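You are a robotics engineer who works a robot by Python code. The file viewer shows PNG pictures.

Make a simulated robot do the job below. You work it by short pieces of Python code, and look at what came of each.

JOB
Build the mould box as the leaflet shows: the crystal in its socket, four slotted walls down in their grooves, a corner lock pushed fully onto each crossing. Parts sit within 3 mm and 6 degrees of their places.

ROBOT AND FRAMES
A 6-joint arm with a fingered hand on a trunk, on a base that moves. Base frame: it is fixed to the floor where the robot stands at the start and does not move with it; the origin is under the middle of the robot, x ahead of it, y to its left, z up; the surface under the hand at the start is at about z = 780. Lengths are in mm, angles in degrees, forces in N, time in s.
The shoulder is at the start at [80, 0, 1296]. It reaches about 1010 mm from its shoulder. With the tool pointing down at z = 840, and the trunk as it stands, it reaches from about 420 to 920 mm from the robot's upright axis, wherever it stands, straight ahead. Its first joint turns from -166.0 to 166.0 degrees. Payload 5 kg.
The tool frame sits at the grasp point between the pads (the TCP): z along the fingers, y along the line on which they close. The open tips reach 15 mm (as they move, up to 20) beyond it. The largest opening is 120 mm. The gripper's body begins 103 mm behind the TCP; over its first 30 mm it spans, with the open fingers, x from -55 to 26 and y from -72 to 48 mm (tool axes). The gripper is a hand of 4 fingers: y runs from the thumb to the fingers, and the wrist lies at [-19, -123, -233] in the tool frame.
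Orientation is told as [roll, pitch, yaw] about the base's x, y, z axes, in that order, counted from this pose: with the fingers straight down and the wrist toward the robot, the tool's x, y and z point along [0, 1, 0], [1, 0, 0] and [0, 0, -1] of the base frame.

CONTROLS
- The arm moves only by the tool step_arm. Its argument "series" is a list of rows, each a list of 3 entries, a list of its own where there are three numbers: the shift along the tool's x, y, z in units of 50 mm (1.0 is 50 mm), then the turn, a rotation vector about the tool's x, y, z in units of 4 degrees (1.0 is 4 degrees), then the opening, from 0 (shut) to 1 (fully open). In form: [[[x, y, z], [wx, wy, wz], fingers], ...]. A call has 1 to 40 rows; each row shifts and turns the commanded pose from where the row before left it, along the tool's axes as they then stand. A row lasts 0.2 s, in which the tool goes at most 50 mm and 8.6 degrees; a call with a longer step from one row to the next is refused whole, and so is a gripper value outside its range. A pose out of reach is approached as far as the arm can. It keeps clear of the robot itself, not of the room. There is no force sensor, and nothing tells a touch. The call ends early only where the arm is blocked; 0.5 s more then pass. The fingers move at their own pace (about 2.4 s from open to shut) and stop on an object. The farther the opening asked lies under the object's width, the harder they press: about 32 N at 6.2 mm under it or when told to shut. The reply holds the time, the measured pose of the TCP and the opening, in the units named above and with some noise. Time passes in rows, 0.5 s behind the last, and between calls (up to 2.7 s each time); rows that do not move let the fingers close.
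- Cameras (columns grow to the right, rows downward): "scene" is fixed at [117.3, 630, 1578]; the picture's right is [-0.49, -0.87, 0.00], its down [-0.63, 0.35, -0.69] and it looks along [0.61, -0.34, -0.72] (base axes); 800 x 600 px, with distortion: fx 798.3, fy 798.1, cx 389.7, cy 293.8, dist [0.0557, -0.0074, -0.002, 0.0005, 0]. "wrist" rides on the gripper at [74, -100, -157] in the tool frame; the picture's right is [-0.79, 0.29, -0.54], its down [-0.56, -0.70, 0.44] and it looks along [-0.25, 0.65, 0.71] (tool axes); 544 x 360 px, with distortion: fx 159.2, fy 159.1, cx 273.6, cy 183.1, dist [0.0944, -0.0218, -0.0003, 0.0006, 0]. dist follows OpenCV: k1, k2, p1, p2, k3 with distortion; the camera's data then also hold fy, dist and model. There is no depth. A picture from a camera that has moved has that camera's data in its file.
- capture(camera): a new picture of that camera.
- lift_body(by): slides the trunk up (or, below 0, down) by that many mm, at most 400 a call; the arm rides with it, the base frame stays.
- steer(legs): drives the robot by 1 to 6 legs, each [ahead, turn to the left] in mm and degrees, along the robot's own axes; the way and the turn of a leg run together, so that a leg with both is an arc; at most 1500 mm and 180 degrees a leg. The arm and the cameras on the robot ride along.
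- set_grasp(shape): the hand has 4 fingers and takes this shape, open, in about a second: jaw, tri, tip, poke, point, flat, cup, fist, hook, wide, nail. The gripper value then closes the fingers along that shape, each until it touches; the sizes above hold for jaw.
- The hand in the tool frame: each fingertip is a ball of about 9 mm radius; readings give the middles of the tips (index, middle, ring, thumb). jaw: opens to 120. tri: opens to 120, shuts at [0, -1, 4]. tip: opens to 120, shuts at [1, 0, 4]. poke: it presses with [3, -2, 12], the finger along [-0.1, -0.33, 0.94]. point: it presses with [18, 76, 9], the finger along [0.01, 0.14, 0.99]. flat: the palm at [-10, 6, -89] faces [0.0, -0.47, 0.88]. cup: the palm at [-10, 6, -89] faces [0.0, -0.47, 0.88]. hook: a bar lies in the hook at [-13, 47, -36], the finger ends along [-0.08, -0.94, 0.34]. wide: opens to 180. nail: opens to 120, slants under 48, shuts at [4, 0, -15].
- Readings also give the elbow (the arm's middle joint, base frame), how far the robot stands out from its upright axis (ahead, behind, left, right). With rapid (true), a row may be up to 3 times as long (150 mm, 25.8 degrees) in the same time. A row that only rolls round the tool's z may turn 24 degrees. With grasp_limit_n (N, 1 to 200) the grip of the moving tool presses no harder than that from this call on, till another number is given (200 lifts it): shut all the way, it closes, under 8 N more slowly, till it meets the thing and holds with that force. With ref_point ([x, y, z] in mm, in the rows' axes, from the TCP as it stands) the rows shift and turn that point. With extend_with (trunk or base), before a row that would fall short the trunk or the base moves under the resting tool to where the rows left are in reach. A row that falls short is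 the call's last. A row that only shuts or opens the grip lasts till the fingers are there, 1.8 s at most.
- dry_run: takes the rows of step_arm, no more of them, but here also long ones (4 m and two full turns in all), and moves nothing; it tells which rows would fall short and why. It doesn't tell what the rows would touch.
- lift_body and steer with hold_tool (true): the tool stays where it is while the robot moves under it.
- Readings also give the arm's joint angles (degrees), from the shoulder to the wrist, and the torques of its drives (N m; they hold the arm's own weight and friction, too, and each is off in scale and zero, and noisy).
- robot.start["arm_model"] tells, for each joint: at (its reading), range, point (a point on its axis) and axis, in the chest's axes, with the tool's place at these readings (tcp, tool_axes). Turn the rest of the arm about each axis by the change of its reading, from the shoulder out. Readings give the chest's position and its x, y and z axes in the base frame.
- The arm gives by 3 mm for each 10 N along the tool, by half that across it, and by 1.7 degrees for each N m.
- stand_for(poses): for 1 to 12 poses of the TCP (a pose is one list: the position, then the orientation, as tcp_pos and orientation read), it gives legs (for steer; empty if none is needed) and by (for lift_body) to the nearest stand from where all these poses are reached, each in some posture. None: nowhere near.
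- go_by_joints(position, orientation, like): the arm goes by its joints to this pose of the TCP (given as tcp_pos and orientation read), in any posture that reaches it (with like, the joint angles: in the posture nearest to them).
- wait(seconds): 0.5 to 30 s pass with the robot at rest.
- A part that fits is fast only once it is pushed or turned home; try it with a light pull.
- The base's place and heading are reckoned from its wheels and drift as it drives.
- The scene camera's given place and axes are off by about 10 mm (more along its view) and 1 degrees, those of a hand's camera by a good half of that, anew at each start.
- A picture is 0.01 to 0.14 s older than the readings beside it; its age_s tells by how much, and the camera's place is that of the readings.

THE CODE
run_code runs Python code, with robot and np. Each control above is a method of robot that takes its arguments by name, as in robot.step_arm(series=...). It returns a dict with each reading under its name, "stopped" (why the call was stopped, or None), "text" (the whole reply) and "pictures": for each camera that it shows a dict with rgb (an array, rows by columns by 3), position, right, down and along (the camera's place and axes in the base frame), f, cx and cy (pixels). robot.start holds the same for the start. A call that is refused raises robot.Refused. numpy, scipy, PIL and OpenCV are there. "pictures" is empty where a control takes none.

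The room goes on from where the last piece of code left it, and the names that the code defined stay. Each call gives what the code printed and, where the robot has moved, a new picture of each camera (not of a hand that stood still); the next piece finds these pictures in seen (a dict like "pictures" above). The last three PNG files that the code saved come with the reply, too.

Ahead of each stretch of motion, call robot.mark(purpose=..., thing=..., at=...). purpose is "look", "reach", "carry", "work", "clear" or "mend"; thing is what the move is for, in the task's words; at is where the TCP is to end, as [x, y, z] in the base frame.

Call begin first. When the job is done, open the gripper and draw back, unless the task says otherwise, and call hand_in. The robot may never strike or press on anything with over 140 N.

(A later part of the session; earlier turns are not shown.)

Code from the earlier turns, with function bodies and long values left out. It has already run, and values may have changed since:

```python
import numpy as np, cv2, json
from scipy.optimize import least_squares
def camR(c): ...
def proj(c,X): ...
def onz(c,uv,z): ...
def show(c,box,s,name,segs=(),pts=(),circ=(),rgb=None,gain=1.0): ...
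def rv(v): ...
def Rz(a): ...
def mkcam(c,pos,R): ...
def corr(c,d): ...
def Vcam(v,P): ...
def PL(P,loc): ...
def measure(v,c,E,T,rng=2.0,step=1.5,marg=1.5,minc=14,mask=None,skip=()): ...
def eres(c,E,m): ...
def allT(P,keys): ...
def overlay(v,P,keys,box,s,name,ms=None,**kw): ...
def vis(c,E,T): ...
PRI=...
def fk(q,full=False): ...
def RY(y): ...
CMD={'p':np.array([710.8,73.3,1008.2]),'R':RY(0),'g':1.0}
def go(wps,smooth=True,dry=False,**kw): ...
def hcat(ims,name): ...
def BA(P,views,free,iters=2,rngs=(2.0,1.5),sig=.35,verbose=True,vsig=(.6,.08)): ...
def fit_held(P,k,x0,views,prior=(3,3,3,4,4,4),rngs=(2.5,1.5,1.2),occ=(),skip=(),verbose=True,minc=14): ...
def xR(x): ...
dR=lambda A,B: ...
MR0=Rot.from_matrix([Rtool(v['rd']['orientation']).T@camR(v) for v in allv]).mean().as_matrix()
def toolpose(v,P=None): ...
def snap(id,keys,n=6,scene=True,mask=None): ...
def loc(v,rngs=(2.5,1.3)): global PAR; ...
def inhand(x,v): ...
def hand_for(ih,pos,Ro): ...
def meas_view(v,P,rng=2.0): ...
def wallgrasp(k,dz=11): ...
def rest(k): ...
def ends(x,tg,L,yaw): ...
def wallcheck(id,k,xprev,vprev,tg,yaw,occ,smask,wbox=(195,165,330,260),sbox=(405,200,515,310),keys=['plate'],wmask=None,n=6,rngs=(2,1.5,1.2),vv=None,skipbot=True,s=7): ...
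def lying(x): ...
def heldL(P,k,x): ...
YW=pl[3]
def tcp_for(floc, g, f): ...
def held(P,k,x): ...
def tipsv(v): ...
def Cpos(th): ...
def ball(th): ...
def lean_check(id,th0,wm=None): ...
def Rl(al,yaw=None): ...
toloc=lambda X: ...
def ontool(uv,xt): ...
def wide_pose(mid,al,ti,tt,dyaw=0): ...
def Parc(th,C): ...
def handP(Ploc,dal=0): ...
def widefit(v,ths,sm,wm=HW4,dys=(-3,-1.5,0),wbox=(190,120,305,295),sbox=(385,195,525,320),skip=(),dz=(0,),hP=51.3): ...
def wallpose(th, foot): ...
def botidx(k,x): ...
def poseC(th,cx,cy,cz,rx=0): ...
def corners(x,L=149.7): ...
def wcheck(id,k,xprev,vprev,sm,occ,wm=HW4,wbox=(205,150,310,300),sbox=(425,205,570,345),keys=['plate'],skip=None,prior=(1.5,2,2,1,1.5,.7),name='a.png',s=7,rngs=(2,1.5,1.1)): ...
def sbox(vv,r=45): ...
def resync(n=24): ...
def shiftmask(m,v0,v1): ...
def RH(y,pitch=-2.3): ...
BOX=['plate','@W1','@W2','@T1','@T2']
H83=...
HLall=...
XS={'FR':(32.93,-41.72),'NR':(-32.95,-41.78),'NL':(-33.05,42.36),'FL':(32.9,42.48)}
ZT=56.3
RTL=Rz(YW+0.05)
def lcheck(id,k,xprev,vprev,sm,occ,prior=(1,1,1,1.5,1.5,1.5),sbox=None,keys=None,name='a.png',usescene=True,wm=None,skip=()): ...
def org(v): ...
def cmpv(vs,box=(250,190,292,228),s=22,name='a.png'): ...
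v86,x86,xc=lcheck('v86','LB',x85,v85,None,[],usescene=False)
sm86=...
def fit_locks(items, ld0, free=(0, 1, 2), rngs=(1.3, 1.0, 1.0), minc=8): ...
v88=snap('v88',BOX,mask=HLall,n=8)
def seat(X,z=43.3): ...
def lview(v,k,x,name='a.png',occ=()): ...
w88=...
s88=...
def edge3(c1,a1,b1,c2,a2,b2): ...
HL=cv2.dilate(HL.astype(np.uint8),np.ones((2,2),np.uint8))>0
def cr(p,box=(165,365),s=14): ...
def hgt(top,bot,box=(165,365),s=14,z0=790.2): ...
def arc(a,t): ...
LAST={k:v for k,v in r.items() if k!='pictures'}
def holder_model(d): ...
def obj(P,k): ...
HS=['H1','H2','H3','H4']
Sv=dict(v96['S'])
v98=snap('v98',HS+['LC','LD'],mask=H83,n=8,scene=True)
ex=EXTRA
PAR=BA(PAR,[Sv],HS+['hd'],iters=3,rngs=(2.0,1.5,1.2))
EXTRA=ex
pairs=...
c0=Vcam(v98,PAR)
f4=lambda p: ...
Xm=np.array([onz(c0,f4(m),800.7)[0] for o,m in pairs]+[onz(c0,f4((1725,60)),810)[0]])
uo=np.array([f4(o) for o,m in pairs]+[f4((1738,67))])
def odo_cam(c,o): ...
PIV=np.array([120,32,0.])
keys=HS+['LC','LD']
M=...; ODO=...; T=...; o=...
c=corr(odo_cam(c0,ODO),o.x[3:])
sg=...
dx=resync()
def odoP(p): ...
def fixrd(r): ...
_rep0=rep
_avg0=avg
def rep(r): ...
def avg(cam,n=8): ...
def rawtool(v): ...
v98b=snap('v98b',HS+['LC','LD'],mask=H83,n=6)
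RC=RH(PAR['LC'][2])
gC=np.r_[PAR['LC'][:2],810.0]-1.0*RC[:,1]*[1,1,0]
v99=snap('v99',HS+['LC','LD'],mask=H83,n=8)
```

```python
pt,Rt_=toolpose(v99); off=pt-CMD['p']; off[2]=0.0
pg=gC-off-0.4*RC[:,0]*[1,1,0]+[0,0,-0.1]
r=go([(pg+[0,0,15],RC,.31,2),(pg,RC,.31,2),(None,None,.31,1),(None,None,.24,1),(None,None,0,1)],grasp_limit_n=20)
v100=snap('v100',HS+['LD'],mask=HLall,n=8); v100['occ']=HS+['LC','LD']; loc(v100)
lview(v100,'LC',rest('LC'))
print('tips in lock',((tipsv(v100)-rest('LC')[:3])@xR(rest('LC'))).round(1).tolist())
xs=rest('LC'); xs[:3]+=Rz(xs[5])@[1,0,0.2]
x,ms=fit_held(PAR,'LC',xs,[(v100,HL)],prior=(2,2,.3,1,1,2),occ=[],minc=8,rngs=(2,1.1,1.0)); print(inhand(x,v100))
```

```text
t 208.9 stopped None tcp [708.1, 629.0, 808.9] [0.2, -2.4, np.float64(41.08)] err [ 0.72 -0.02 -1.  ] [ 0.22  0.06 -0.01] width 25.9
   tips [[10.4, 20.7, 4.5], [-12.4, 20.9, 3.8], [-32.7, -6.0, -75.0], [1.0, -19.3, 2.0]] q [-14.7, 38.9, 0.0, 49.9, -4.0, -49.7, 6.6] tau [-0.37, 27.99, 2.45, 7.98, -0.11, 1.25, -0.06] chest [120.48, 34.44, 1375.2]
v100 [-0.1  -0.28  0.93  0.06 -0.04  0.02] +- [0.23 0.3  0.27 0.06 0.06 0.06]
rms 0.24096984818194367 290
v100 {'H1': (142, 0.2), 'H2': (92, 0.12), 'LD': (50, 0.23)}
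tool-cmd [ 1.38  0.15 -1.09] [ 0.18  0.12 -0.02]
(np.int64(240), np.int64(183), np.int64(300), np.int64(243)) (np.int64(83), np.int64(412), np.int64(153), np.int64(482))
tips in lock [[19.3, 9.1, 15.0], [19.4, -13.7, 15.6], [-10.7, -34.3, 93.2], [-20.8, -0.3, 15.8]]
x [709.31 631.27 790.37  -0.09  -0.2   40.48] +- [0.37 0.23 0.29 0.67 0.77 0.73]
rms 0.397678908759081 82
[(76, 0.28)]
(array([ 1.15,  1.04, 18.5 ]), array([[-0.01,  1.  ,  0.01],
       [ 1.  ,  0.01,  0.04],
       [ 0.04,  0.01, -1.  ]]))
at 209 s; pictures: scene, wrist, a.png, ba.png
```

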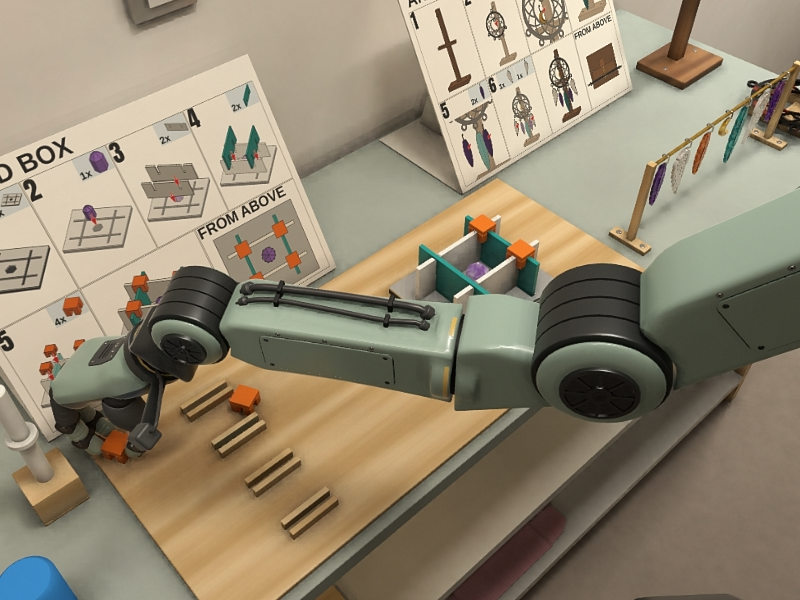

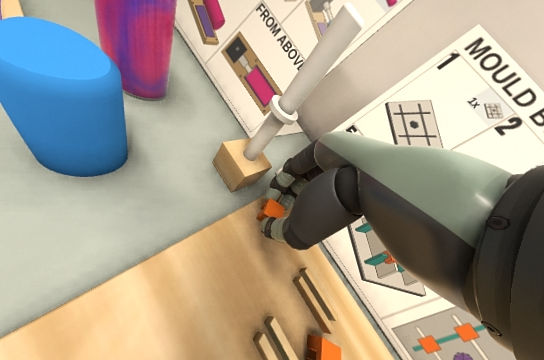

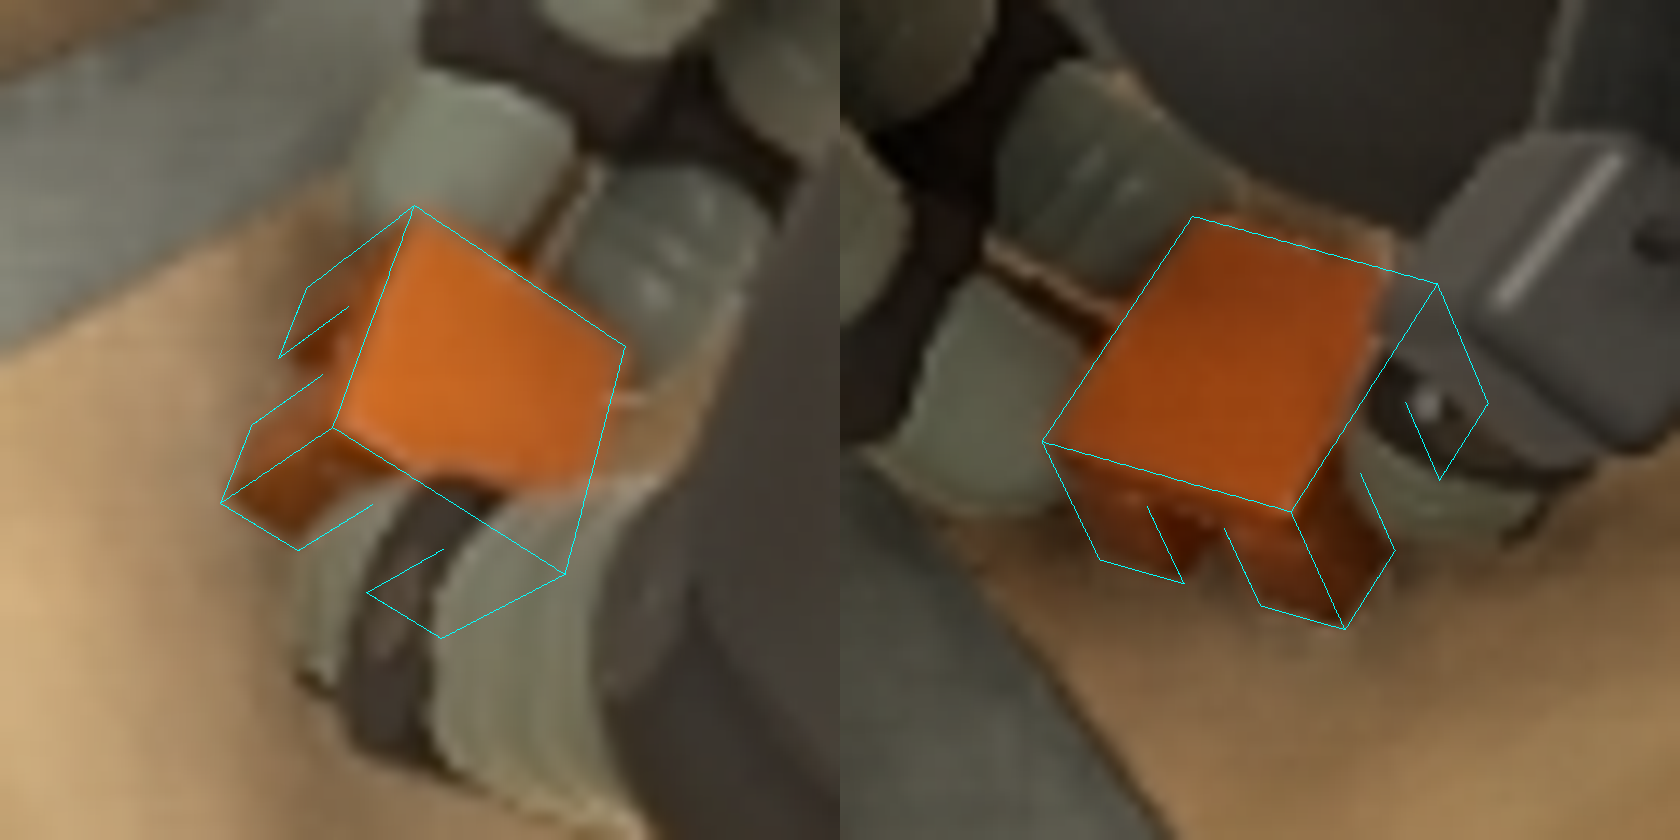

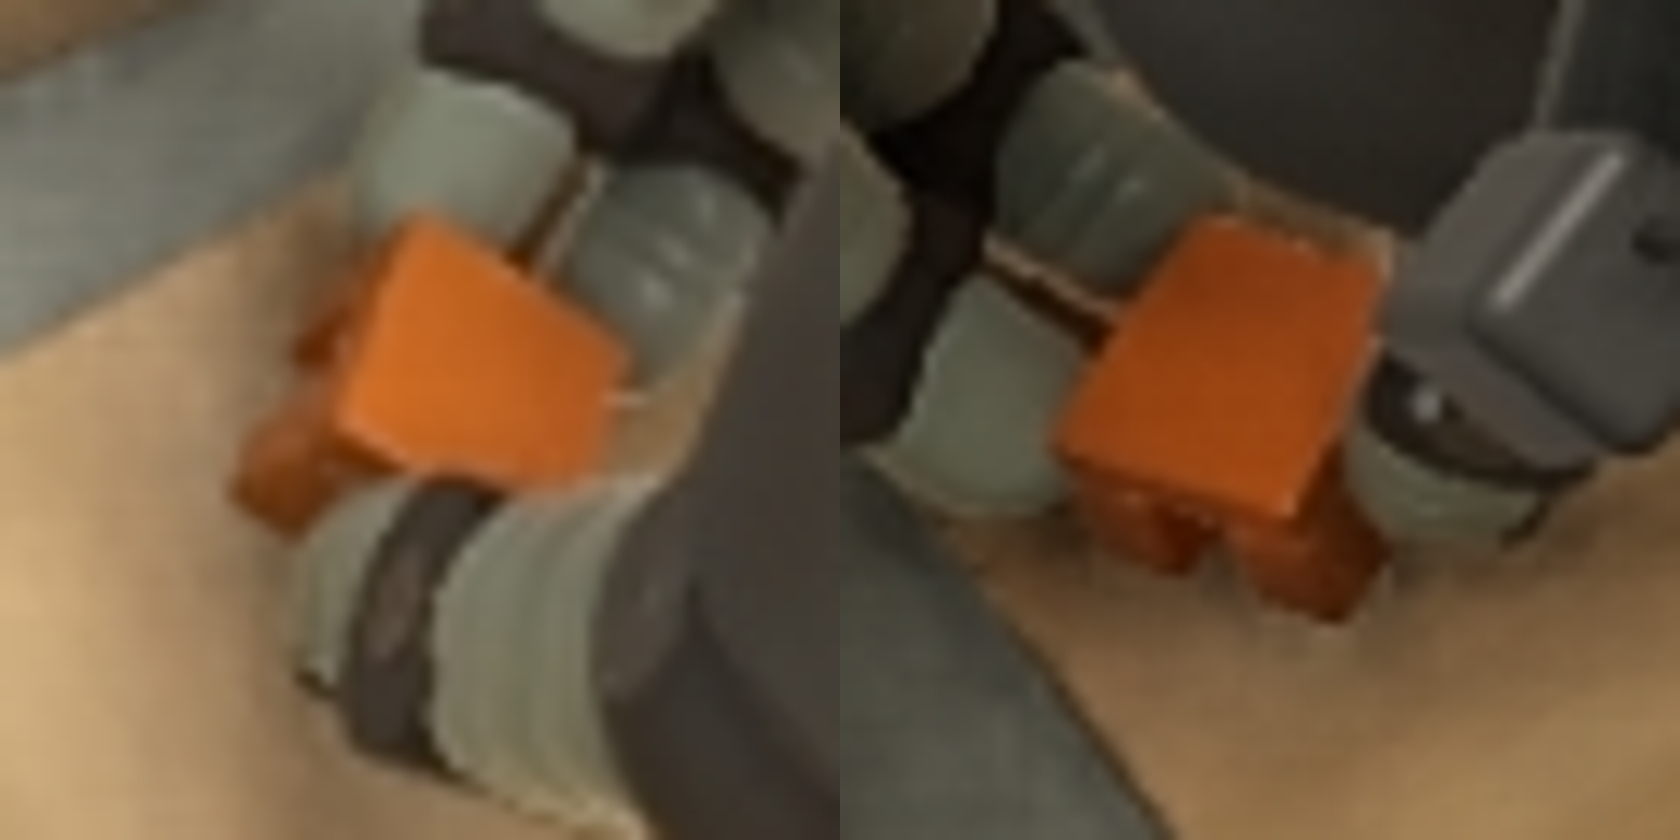

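```python
x100=x.copy(); x100[2]=790.25; x100[3:5]=0; x100[5]=40.8; x100[:2]=[709.2,631.25]
ihC=inhand(x100,v100); print(ihC[0])
tgt=PL(PAR,[[*XS['FL'],ZT]])[0]
ph,Rh=hand_for(ihC,tgt,RTL); print(ph,dR(Rh,RY(YW)))
pc=ph-np.array([0.5,0.3,-0.6]); p0=CMD['p'].copy()
robot.mark(purpose='carry',thing='third corner lock',at=[round(float(a),1) for a in ph-[0,0,4]])
r=go([(p0+[0,0,6],None,0,1),(p0+[0,-6,28],None,0,2),(np.array([711,570,868.]),RH(37),0,2),(np.array([722,300,900.]),RH(16),0,7),(pc+[-1,22,16],Rh,0,3),(pc+[0,0,4.5],Rh,0,2)],grasp_limit_n=20)
v101,x101,xc=lcheck('v101','LC',x100,v100,shiftmask(sm86,v86,CMD['p']),['@LB','@LA'],prior=(.25,1,.7,1,1,1))
print(inhand(x101,v101)[0]); cmpv([v100,v101],name='c.png')
```

```text
[ 1.21  0.94 18.61]
[725.47 197.89 878.45] [ 0.64 -2.25  0.32]
t 213.0 stopped None tcp [725.23, 197.21, 885.1] [0.2, -2.3, np.float64(10.88)] err [ 0.26 -0.38  1.55] [-0.02  0.03  0.16] width 25.3
   tips [[10.4, 20.7, 4.5], [-12.4, 20.9, 3.8], [-33.4, -4.2, -78.3], [-0.6, -19.1, 1.7]] q [20.8, 9.2, 0.0, 110.4, 0.3, -80.3, -0.1] tau [0.34, 15.51, 2.26, 7.84, -0.13, 1.28, 0.06] chest [120.58, 34.34, 1375.2]
v101 [-0.78 -1.8  -0.02  0.11 -0.09 -0.02] +- [0.22 0.18 0.18 0.04 0.05 0.04]
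rms 0.3769061273966302 759
v101 {'plate': (322, 0.23), '@W1': (70, 0.41), '@W2': (155, 0.27), '@T1': (101, 0.3), '@T2': (105, 0.39)}
tool-cmd [1.6  2.01 2.69] [-0.05 -0.13  0.2 ]
carried [[34.32 43.95 64.09]] [-0.07 -0.12 10.66]
x [728.23 200.9  867.56   0.02   0.56  10.52] +- [0.21 0.19 0.27 0.5  0.59 0.46]
rms 0.4320761429653223 186
[(77, 0.26), (103, 0.32)]
fit [[34.47 43.65 63.97]] [ 0.02  0.56 10.52] tips [[18.8, 9.6, 15.3], [19.1, -13.2, 15.9], [-10.1, -34.6, 96.6], [-21.0, -1.7, 16.0]]
sbox (np.int64(400), np.int64(211), np.int64(470), np.int64(281))
[ 0.91  1.08 18.74]
at 213 s; pictures: scene, wrist, a.png, ba.png, c.png
```

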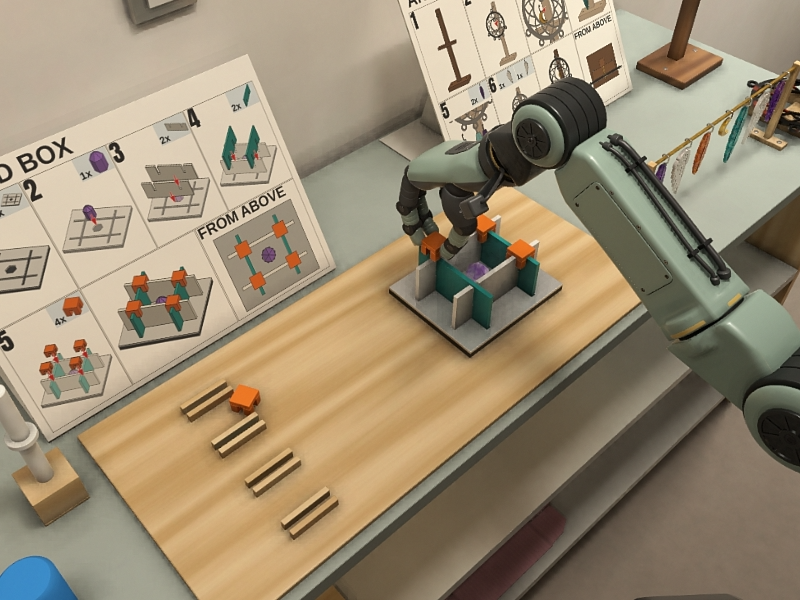

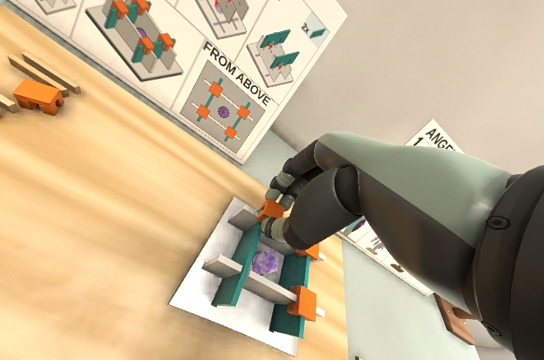

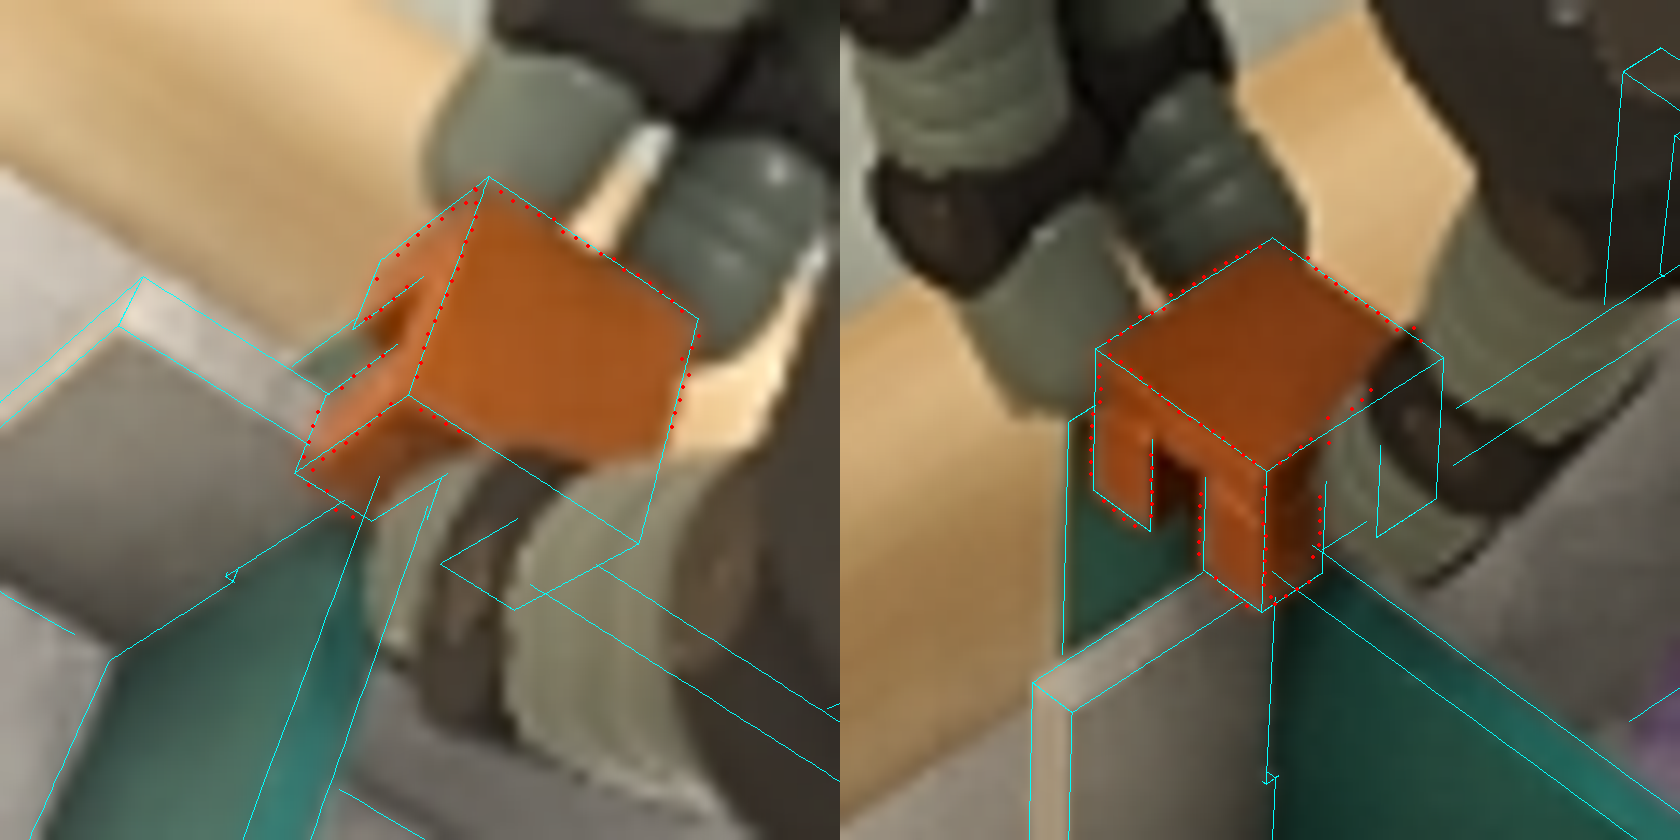

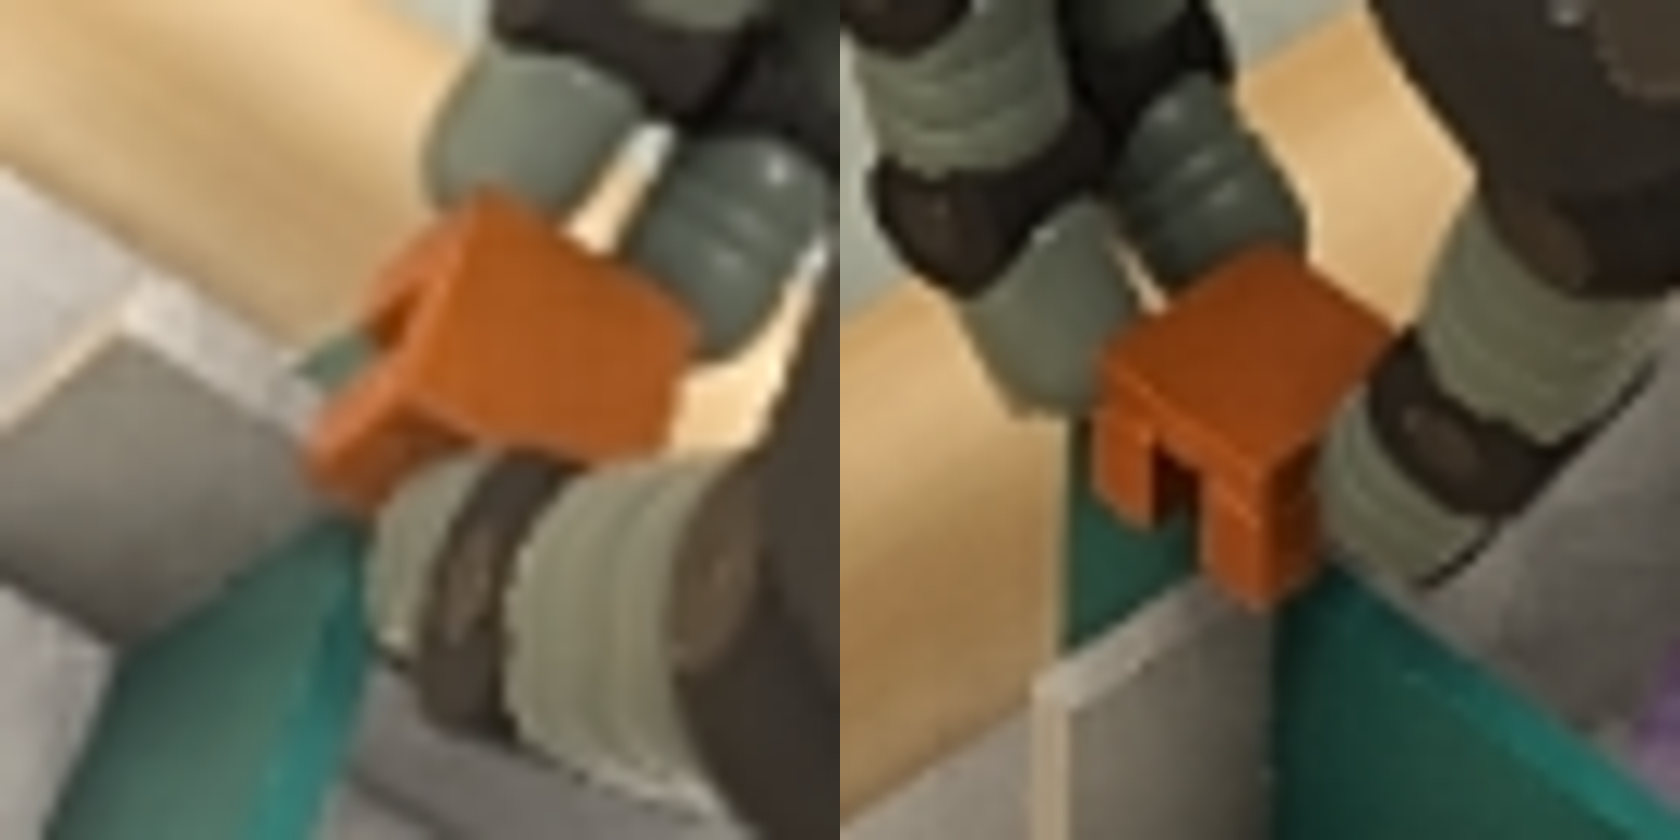

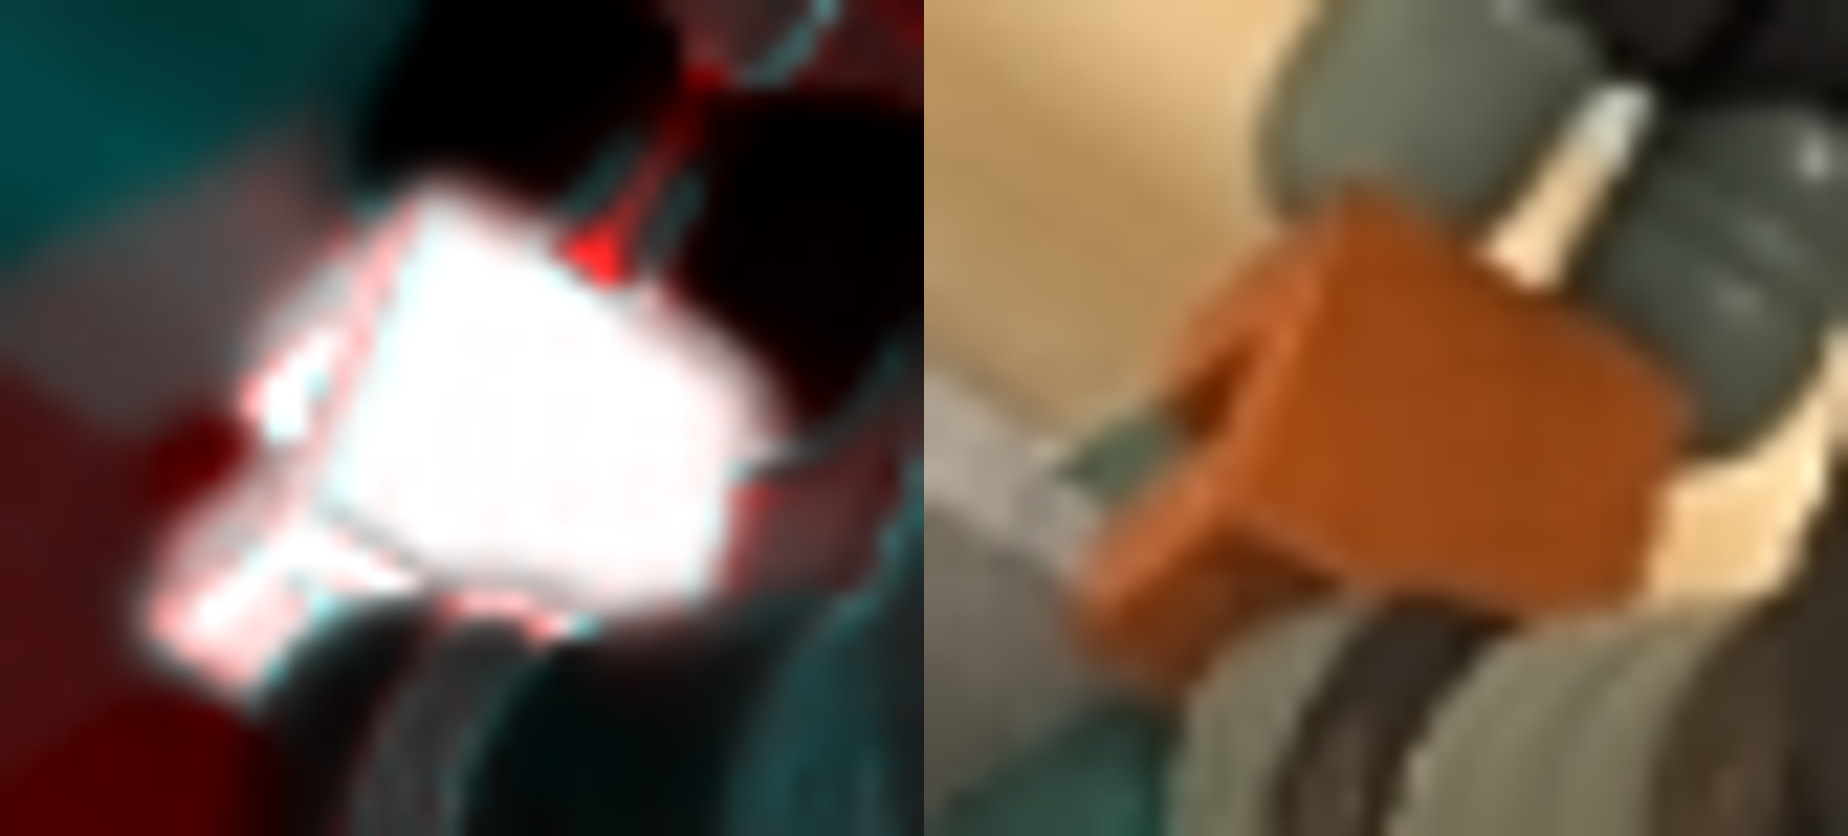

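```python
xa=np.r_[PL(PAR,[[34.42,43.75,64.0]])[0],0,0.2,10.55]
pA=CMD['p']+Rz(YW)@np.array([-1.45,-1.3,-6.0])
r=go([(pA,None,0,2)],grasp_limit_n=20)
v102,x102,xc=lcheck('v102','LC',xa,v101,shiftmask(sm86,v86,CMD['p']),['@LB','@LA'],prior=(.25,1,.7,1,1,1))
print(inhand(x102,v102)[0])
```

```text
t 213.8 stopped None tcp [723.54, 195.79, 877.4] [0.2, -2.3, np.float64(10.88)] err [-0.24 -0.26 -0.15] [-0.02  0.03  0.16] width 25.3
   tips [[10.4, 20.7, 4.5], [-12.4, 20.9, 3.8], [-33.4, -4.2, -78.3], [-0.6, -19.1, 1.7]] q [21.0, 8.6, 0.0, 109.7, 0.4, -79.1, -0.3] tau [0.05, 15.45, 1.79, 7.68, 0.01, 1.47, 0.05] chest [120.58, 34.24, 1375.2]
v102 [-0.58 -1.81  0.16  0.11 -0.04 -0.03] +- [0.21 0.18 0.17 0.04 0.05 0.04]
rms 0.38394054515421394 766
v102 {'plate': (324, 0.22), '@W1': (65, 0.36), '@W2': (162, 0.29), '@T1': (100, 0.41), '@T2': (109, 0.41)}
tool-cmd [1.77 1.48 0.99] [-0.03 -0.09  0.2 ]
carried [[33.03 41.9  56.3 ]] [ 0.02  0.24 10.54]
x [727.22 198.7  859.82  -0.08   0.61  10.51] +- [0.21 0.18 0.27 0.5  0.57 0.45]
rms 0.36431018773468815 182
[(78, 0.26), (98, 0.24)]
fit [[33.08 41.67 56.23]] [-0.08  0.61 10.51] tips [[18.8, 9.7, 15.3], [19.1, -13.1, 16.0], [-10.1, -34.7, 96.5], [-21.0, -1.6, 16.0]]
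sbox (np.int64(402), np.int64(215), np.int64(472), np.int64(285))
[ 0.77  1.08 18.78]
at 214 s; pictures: scene, wrist, a.png, ba.png
```

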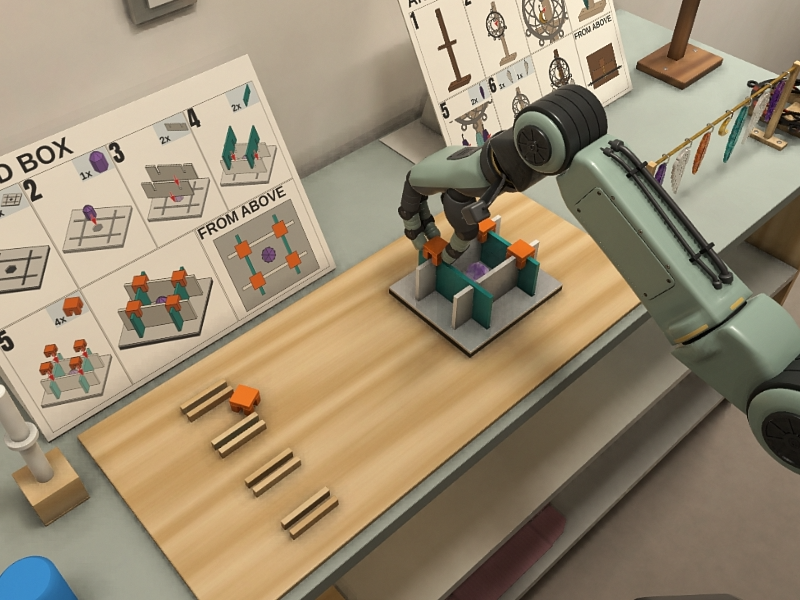

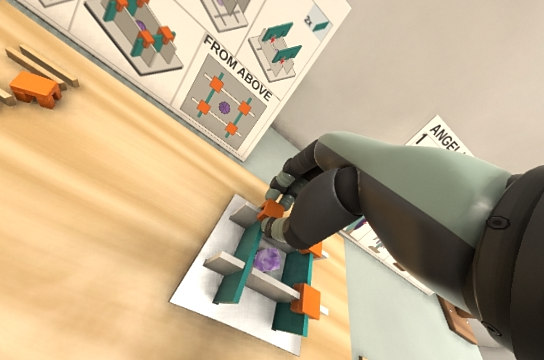

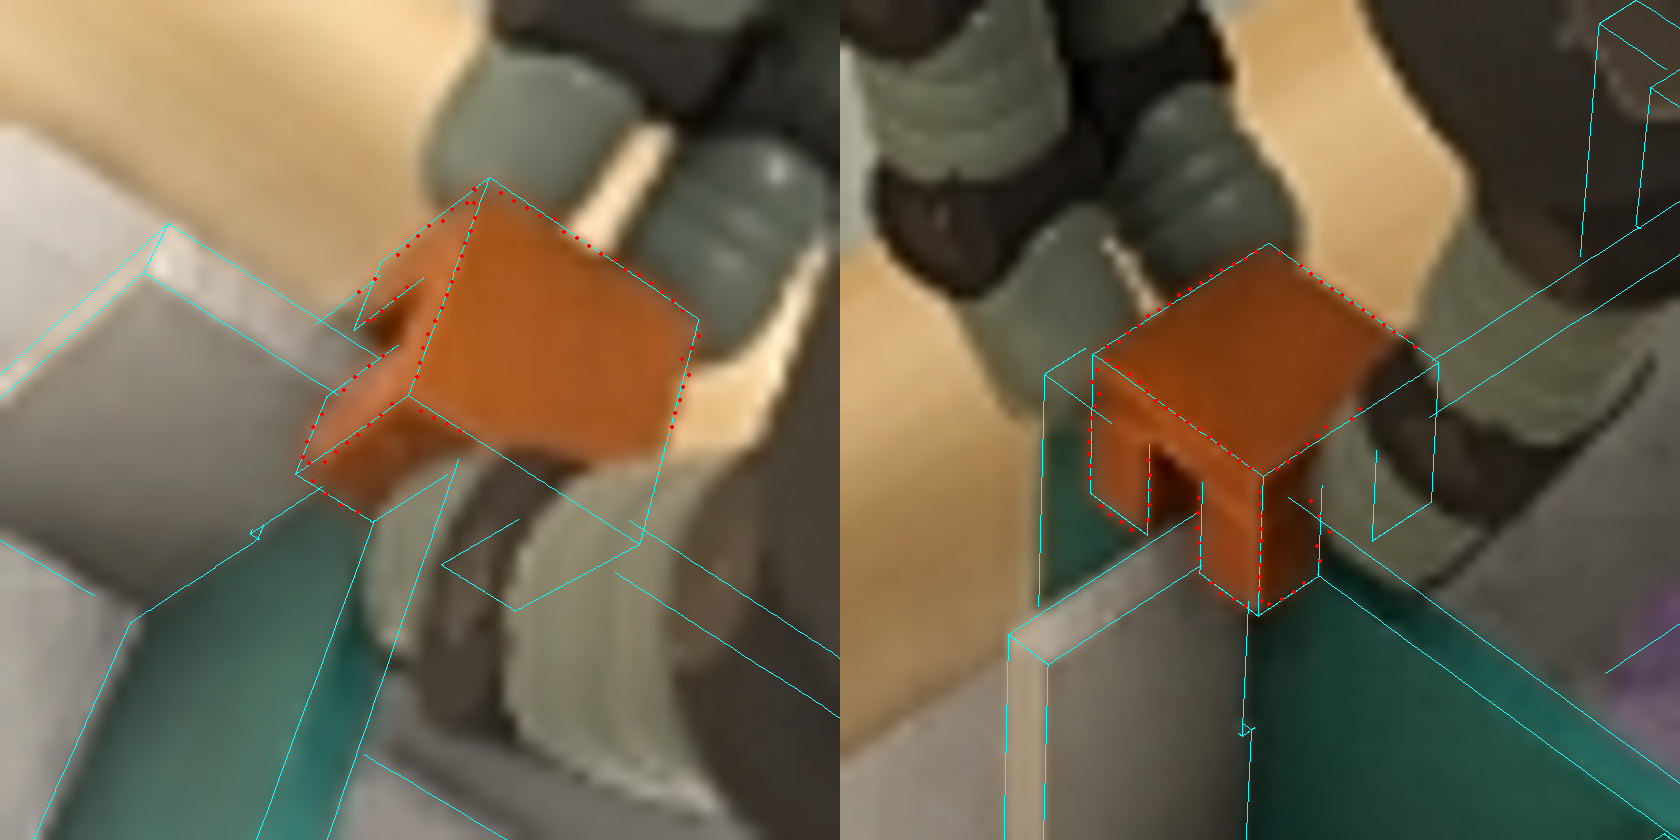

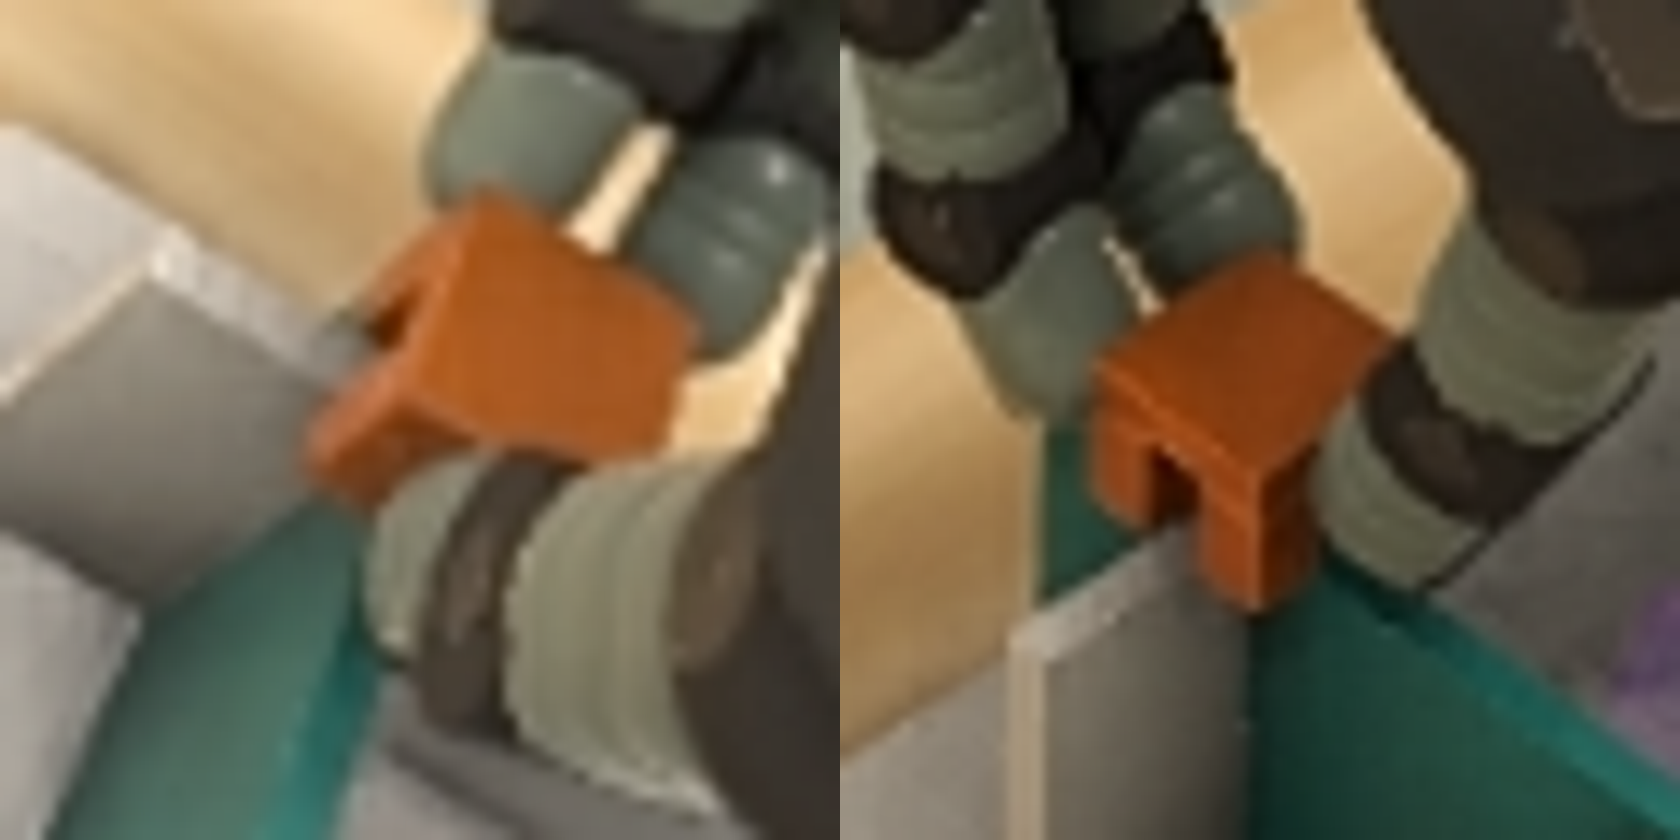

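```python
pA=CMD['p']+Rz(YW)@np.array([-0.1,0.7,-0.2])
r=go([(pA,None,0,1),(pA-[0,0,3.8],None,0,2)],grasp_limit_n=20)
v103,x103,xc=lcheck('v103','LC',x102,v102,shiftmask(sm86,v86,CMD['p']),['@LB','@LA'],prior=(.25,1,.7,1,1,1))
print(inhand(x103,v103)[0])
```

```text
t 215.0 stopped None tcp [724.33, 196.3, 873.1] [0.2, -2.3, np.float64(10.78)] err [ 0.78 -0.42 -0.45] [-0.02  0.03  0.06] width 25.3
   tips [[10.4, 20.7, 4.5], [-12.4, 20.9, 3.8], [-33.4, -4.2, -78.3], [-0.1, -17.7, 1.1]] q [20.9, 8.4, 0.0, 109.4, 0.3, -78.5, -0.2] tau [0.0, 15.05, 2.31, 6.82, 0.03, 1.08, 0.03] chest [120.48, 34.14, 1375.2]
v103 [-0.52 -1.26  0.06  0.09 -0.02 -0.06] +- [0.21 0.18 0.17 0.04 0.05 0.04]
rms 0.3624343868107164 758
v103 {'plate': (319, 0.22), '@W1': (66, 0.33), '@W2': (160, 0.26), '@T1': (98, 0.38), '@T2': (109, 0.44)}
tool-cmd [1.76 1.2  1.44] [-0.01 -0.06  0.17]
carried [[32.92 42.1  52.68]] [-0.05  0.63 10.48]
x [727.07 199.14 856.18   0.24   0.76  10.74] +- [0.21 0.19 0.28 0.51 0.58 0.47]
rms 0.41880908198196526 181
[(77, 0.24), (98, 0.32)]
fit [[33.01 42.12 52.59]] [ 0.24  0.76 10.74] tips [[18.7, 9.7, 15.4], [18.9, -13.1, 16.2], [-10.6, -34.2, 96.8], [-19.8, -0.9, 16.7]]
sbox (np.int64(402), np.int64(218), np.int64(472), np.int64(288))
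[ 0.79  1.17 18.88]
at 215 s; pictures: scene, wrist, a.png, ba.png
```

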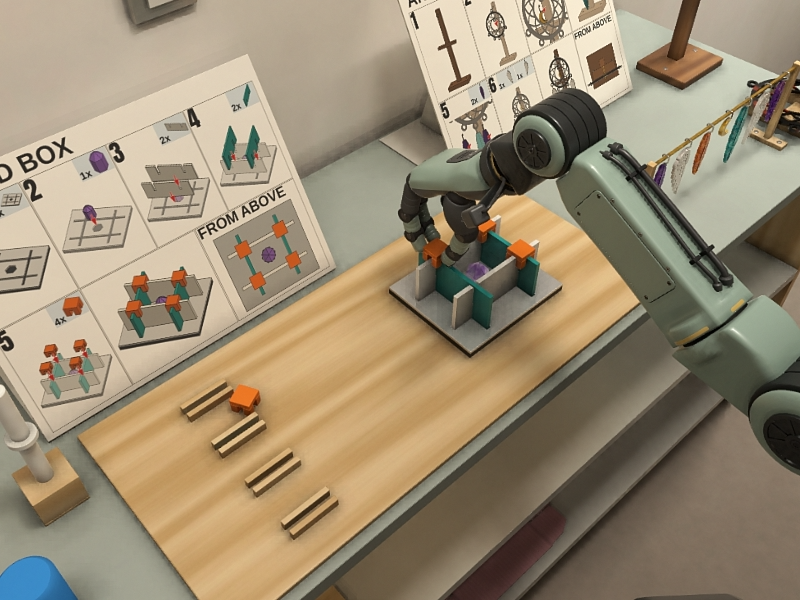

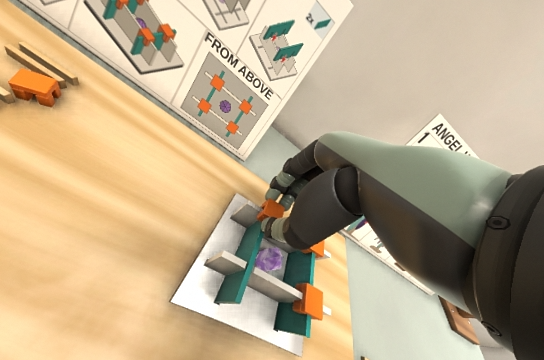

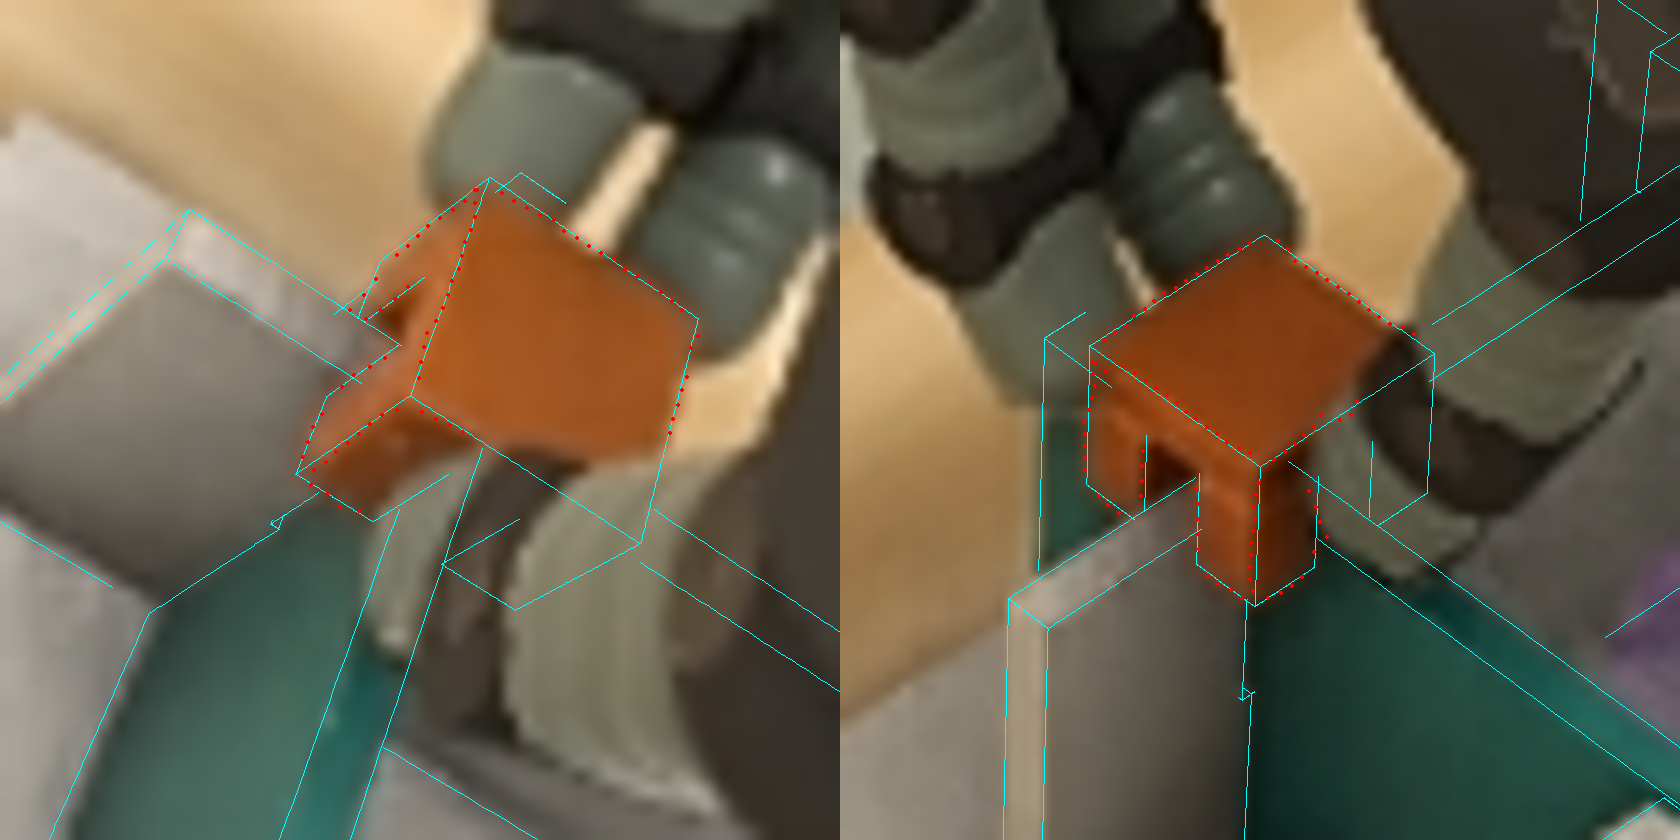

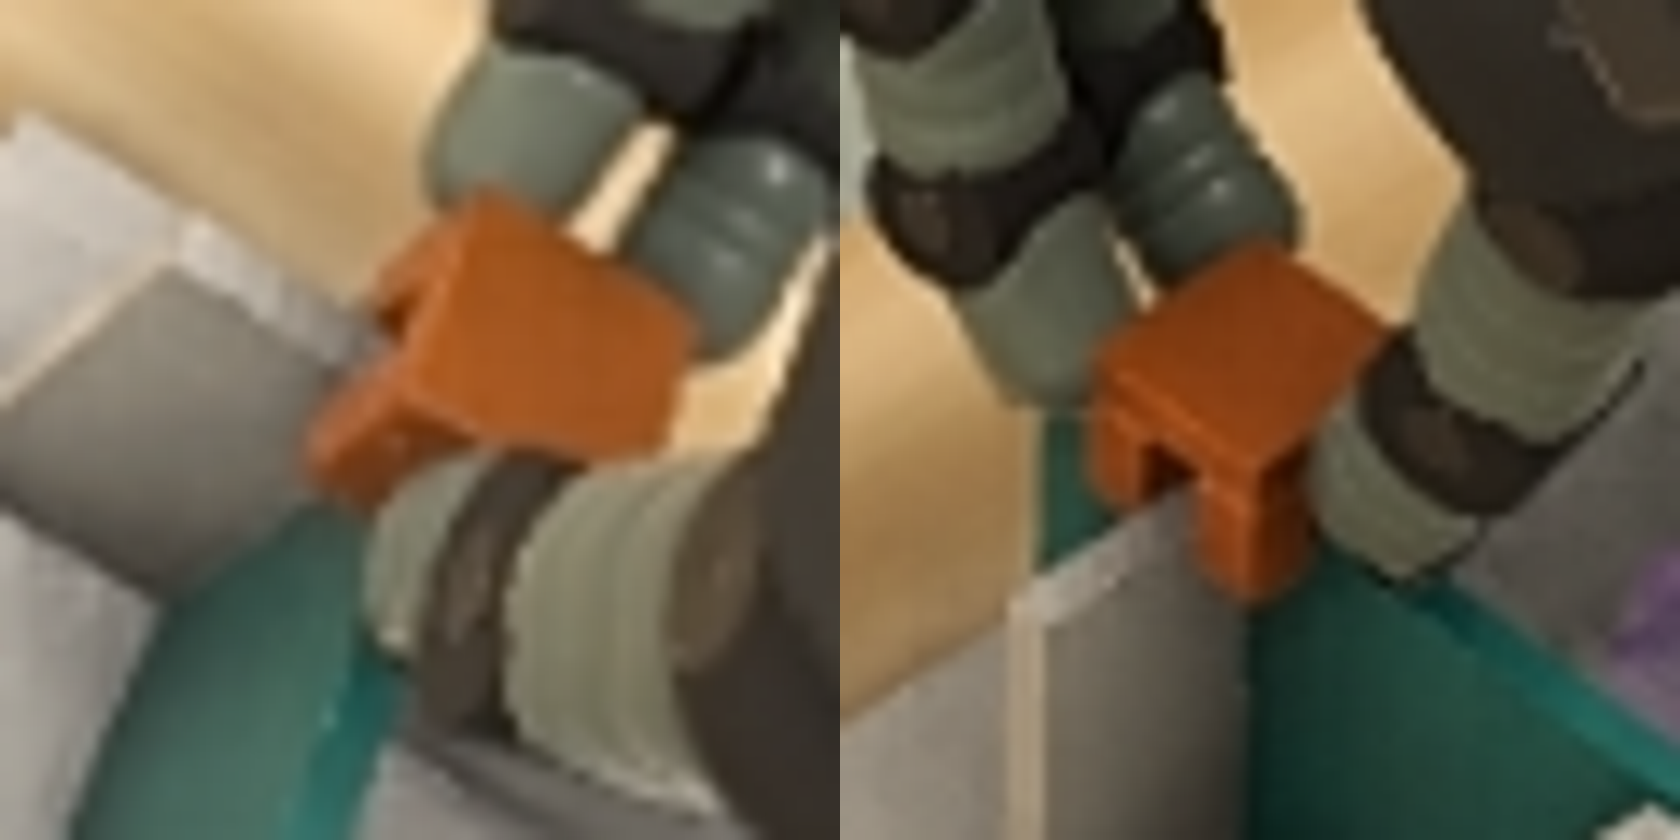

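```python
r=go([(None,None,.15,1),(None,None,.19,1),(None,None,.23,1),(None,None,.27,1)],grasp_limit_n=20)
v104=snap('v104',BOX,mask=HLall,n=8); v104['occ']=BOX+['CS','@LB','@LA','@LC']; loc(v104)
x,ms=fit_held(PAR,'LC',seat('FL'),[(v104,w88),(v104['S'],shiftmask(s88,v88,CMD['p']))],prior=(.6,.6,2,1.5,1.5,2),occ=['@W1','@T1'],minc=8,rngs=(1.3,1.0))
print(toloc(x[:3]),x[3:]); PAR['@LC']=x
lview(v104,'LC',x)
```

```text
t 216.8 stopped None tcp [724.23, 196.3, 873.0] [0.2, -2.2, np.float64(10.78)] err [ 0.68 -0.42 -0.55] [-0.04  0.12  0.06] width 32.8
   tips [[10.9, 23.0, 4.2], [-10.9, 25.4, 3.7], [-33.4, -4.2, -78.3], [0.1, -22.4, 1.0]] q [20.9, 8.4, 0.0, 109.4, 0.3, -78.6, -0.2] tau [-0.07, 14.66, 2.44, 7.03, -0.04, 1.17, -0.08] chest [120.48, 34.24, 1375.2]
v104 [-0.49 -1.29  0.05  0.09 -0.02 -0.05] +- [0.21 0.18 0.17 0.04 0.05 0.04]
rms 0.3565669167652707 750
v104 {'plate': (319, 0.22), '@W1': (64, 0.32), '@W2': (159, 0.28), '@T1': (95, 0.36), '@T2': (107, 0.41)}
tool-cmd [1.52 1.23 1.31] [-0.02  0.    0.17]
x [727.62 199.31 846.37   0.99  -0.06  11.23] +- [0.36 0.24 0.42 0.6  0.64 0.56]
rms 0.4183045252299956 167
[(74, 0.31), (87, 0.27)]
[[33.59 42.19 42.77]] [ 0.99 -0.06 11.23]
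(np.int64(237), np.int64(185), np.int64(297), np.int64(245)) (np.int64(401), np.int64(223), np.int64(471), np.int64(293))
at 217 s; pictures: scene, wrist, a.png, ba.png
```

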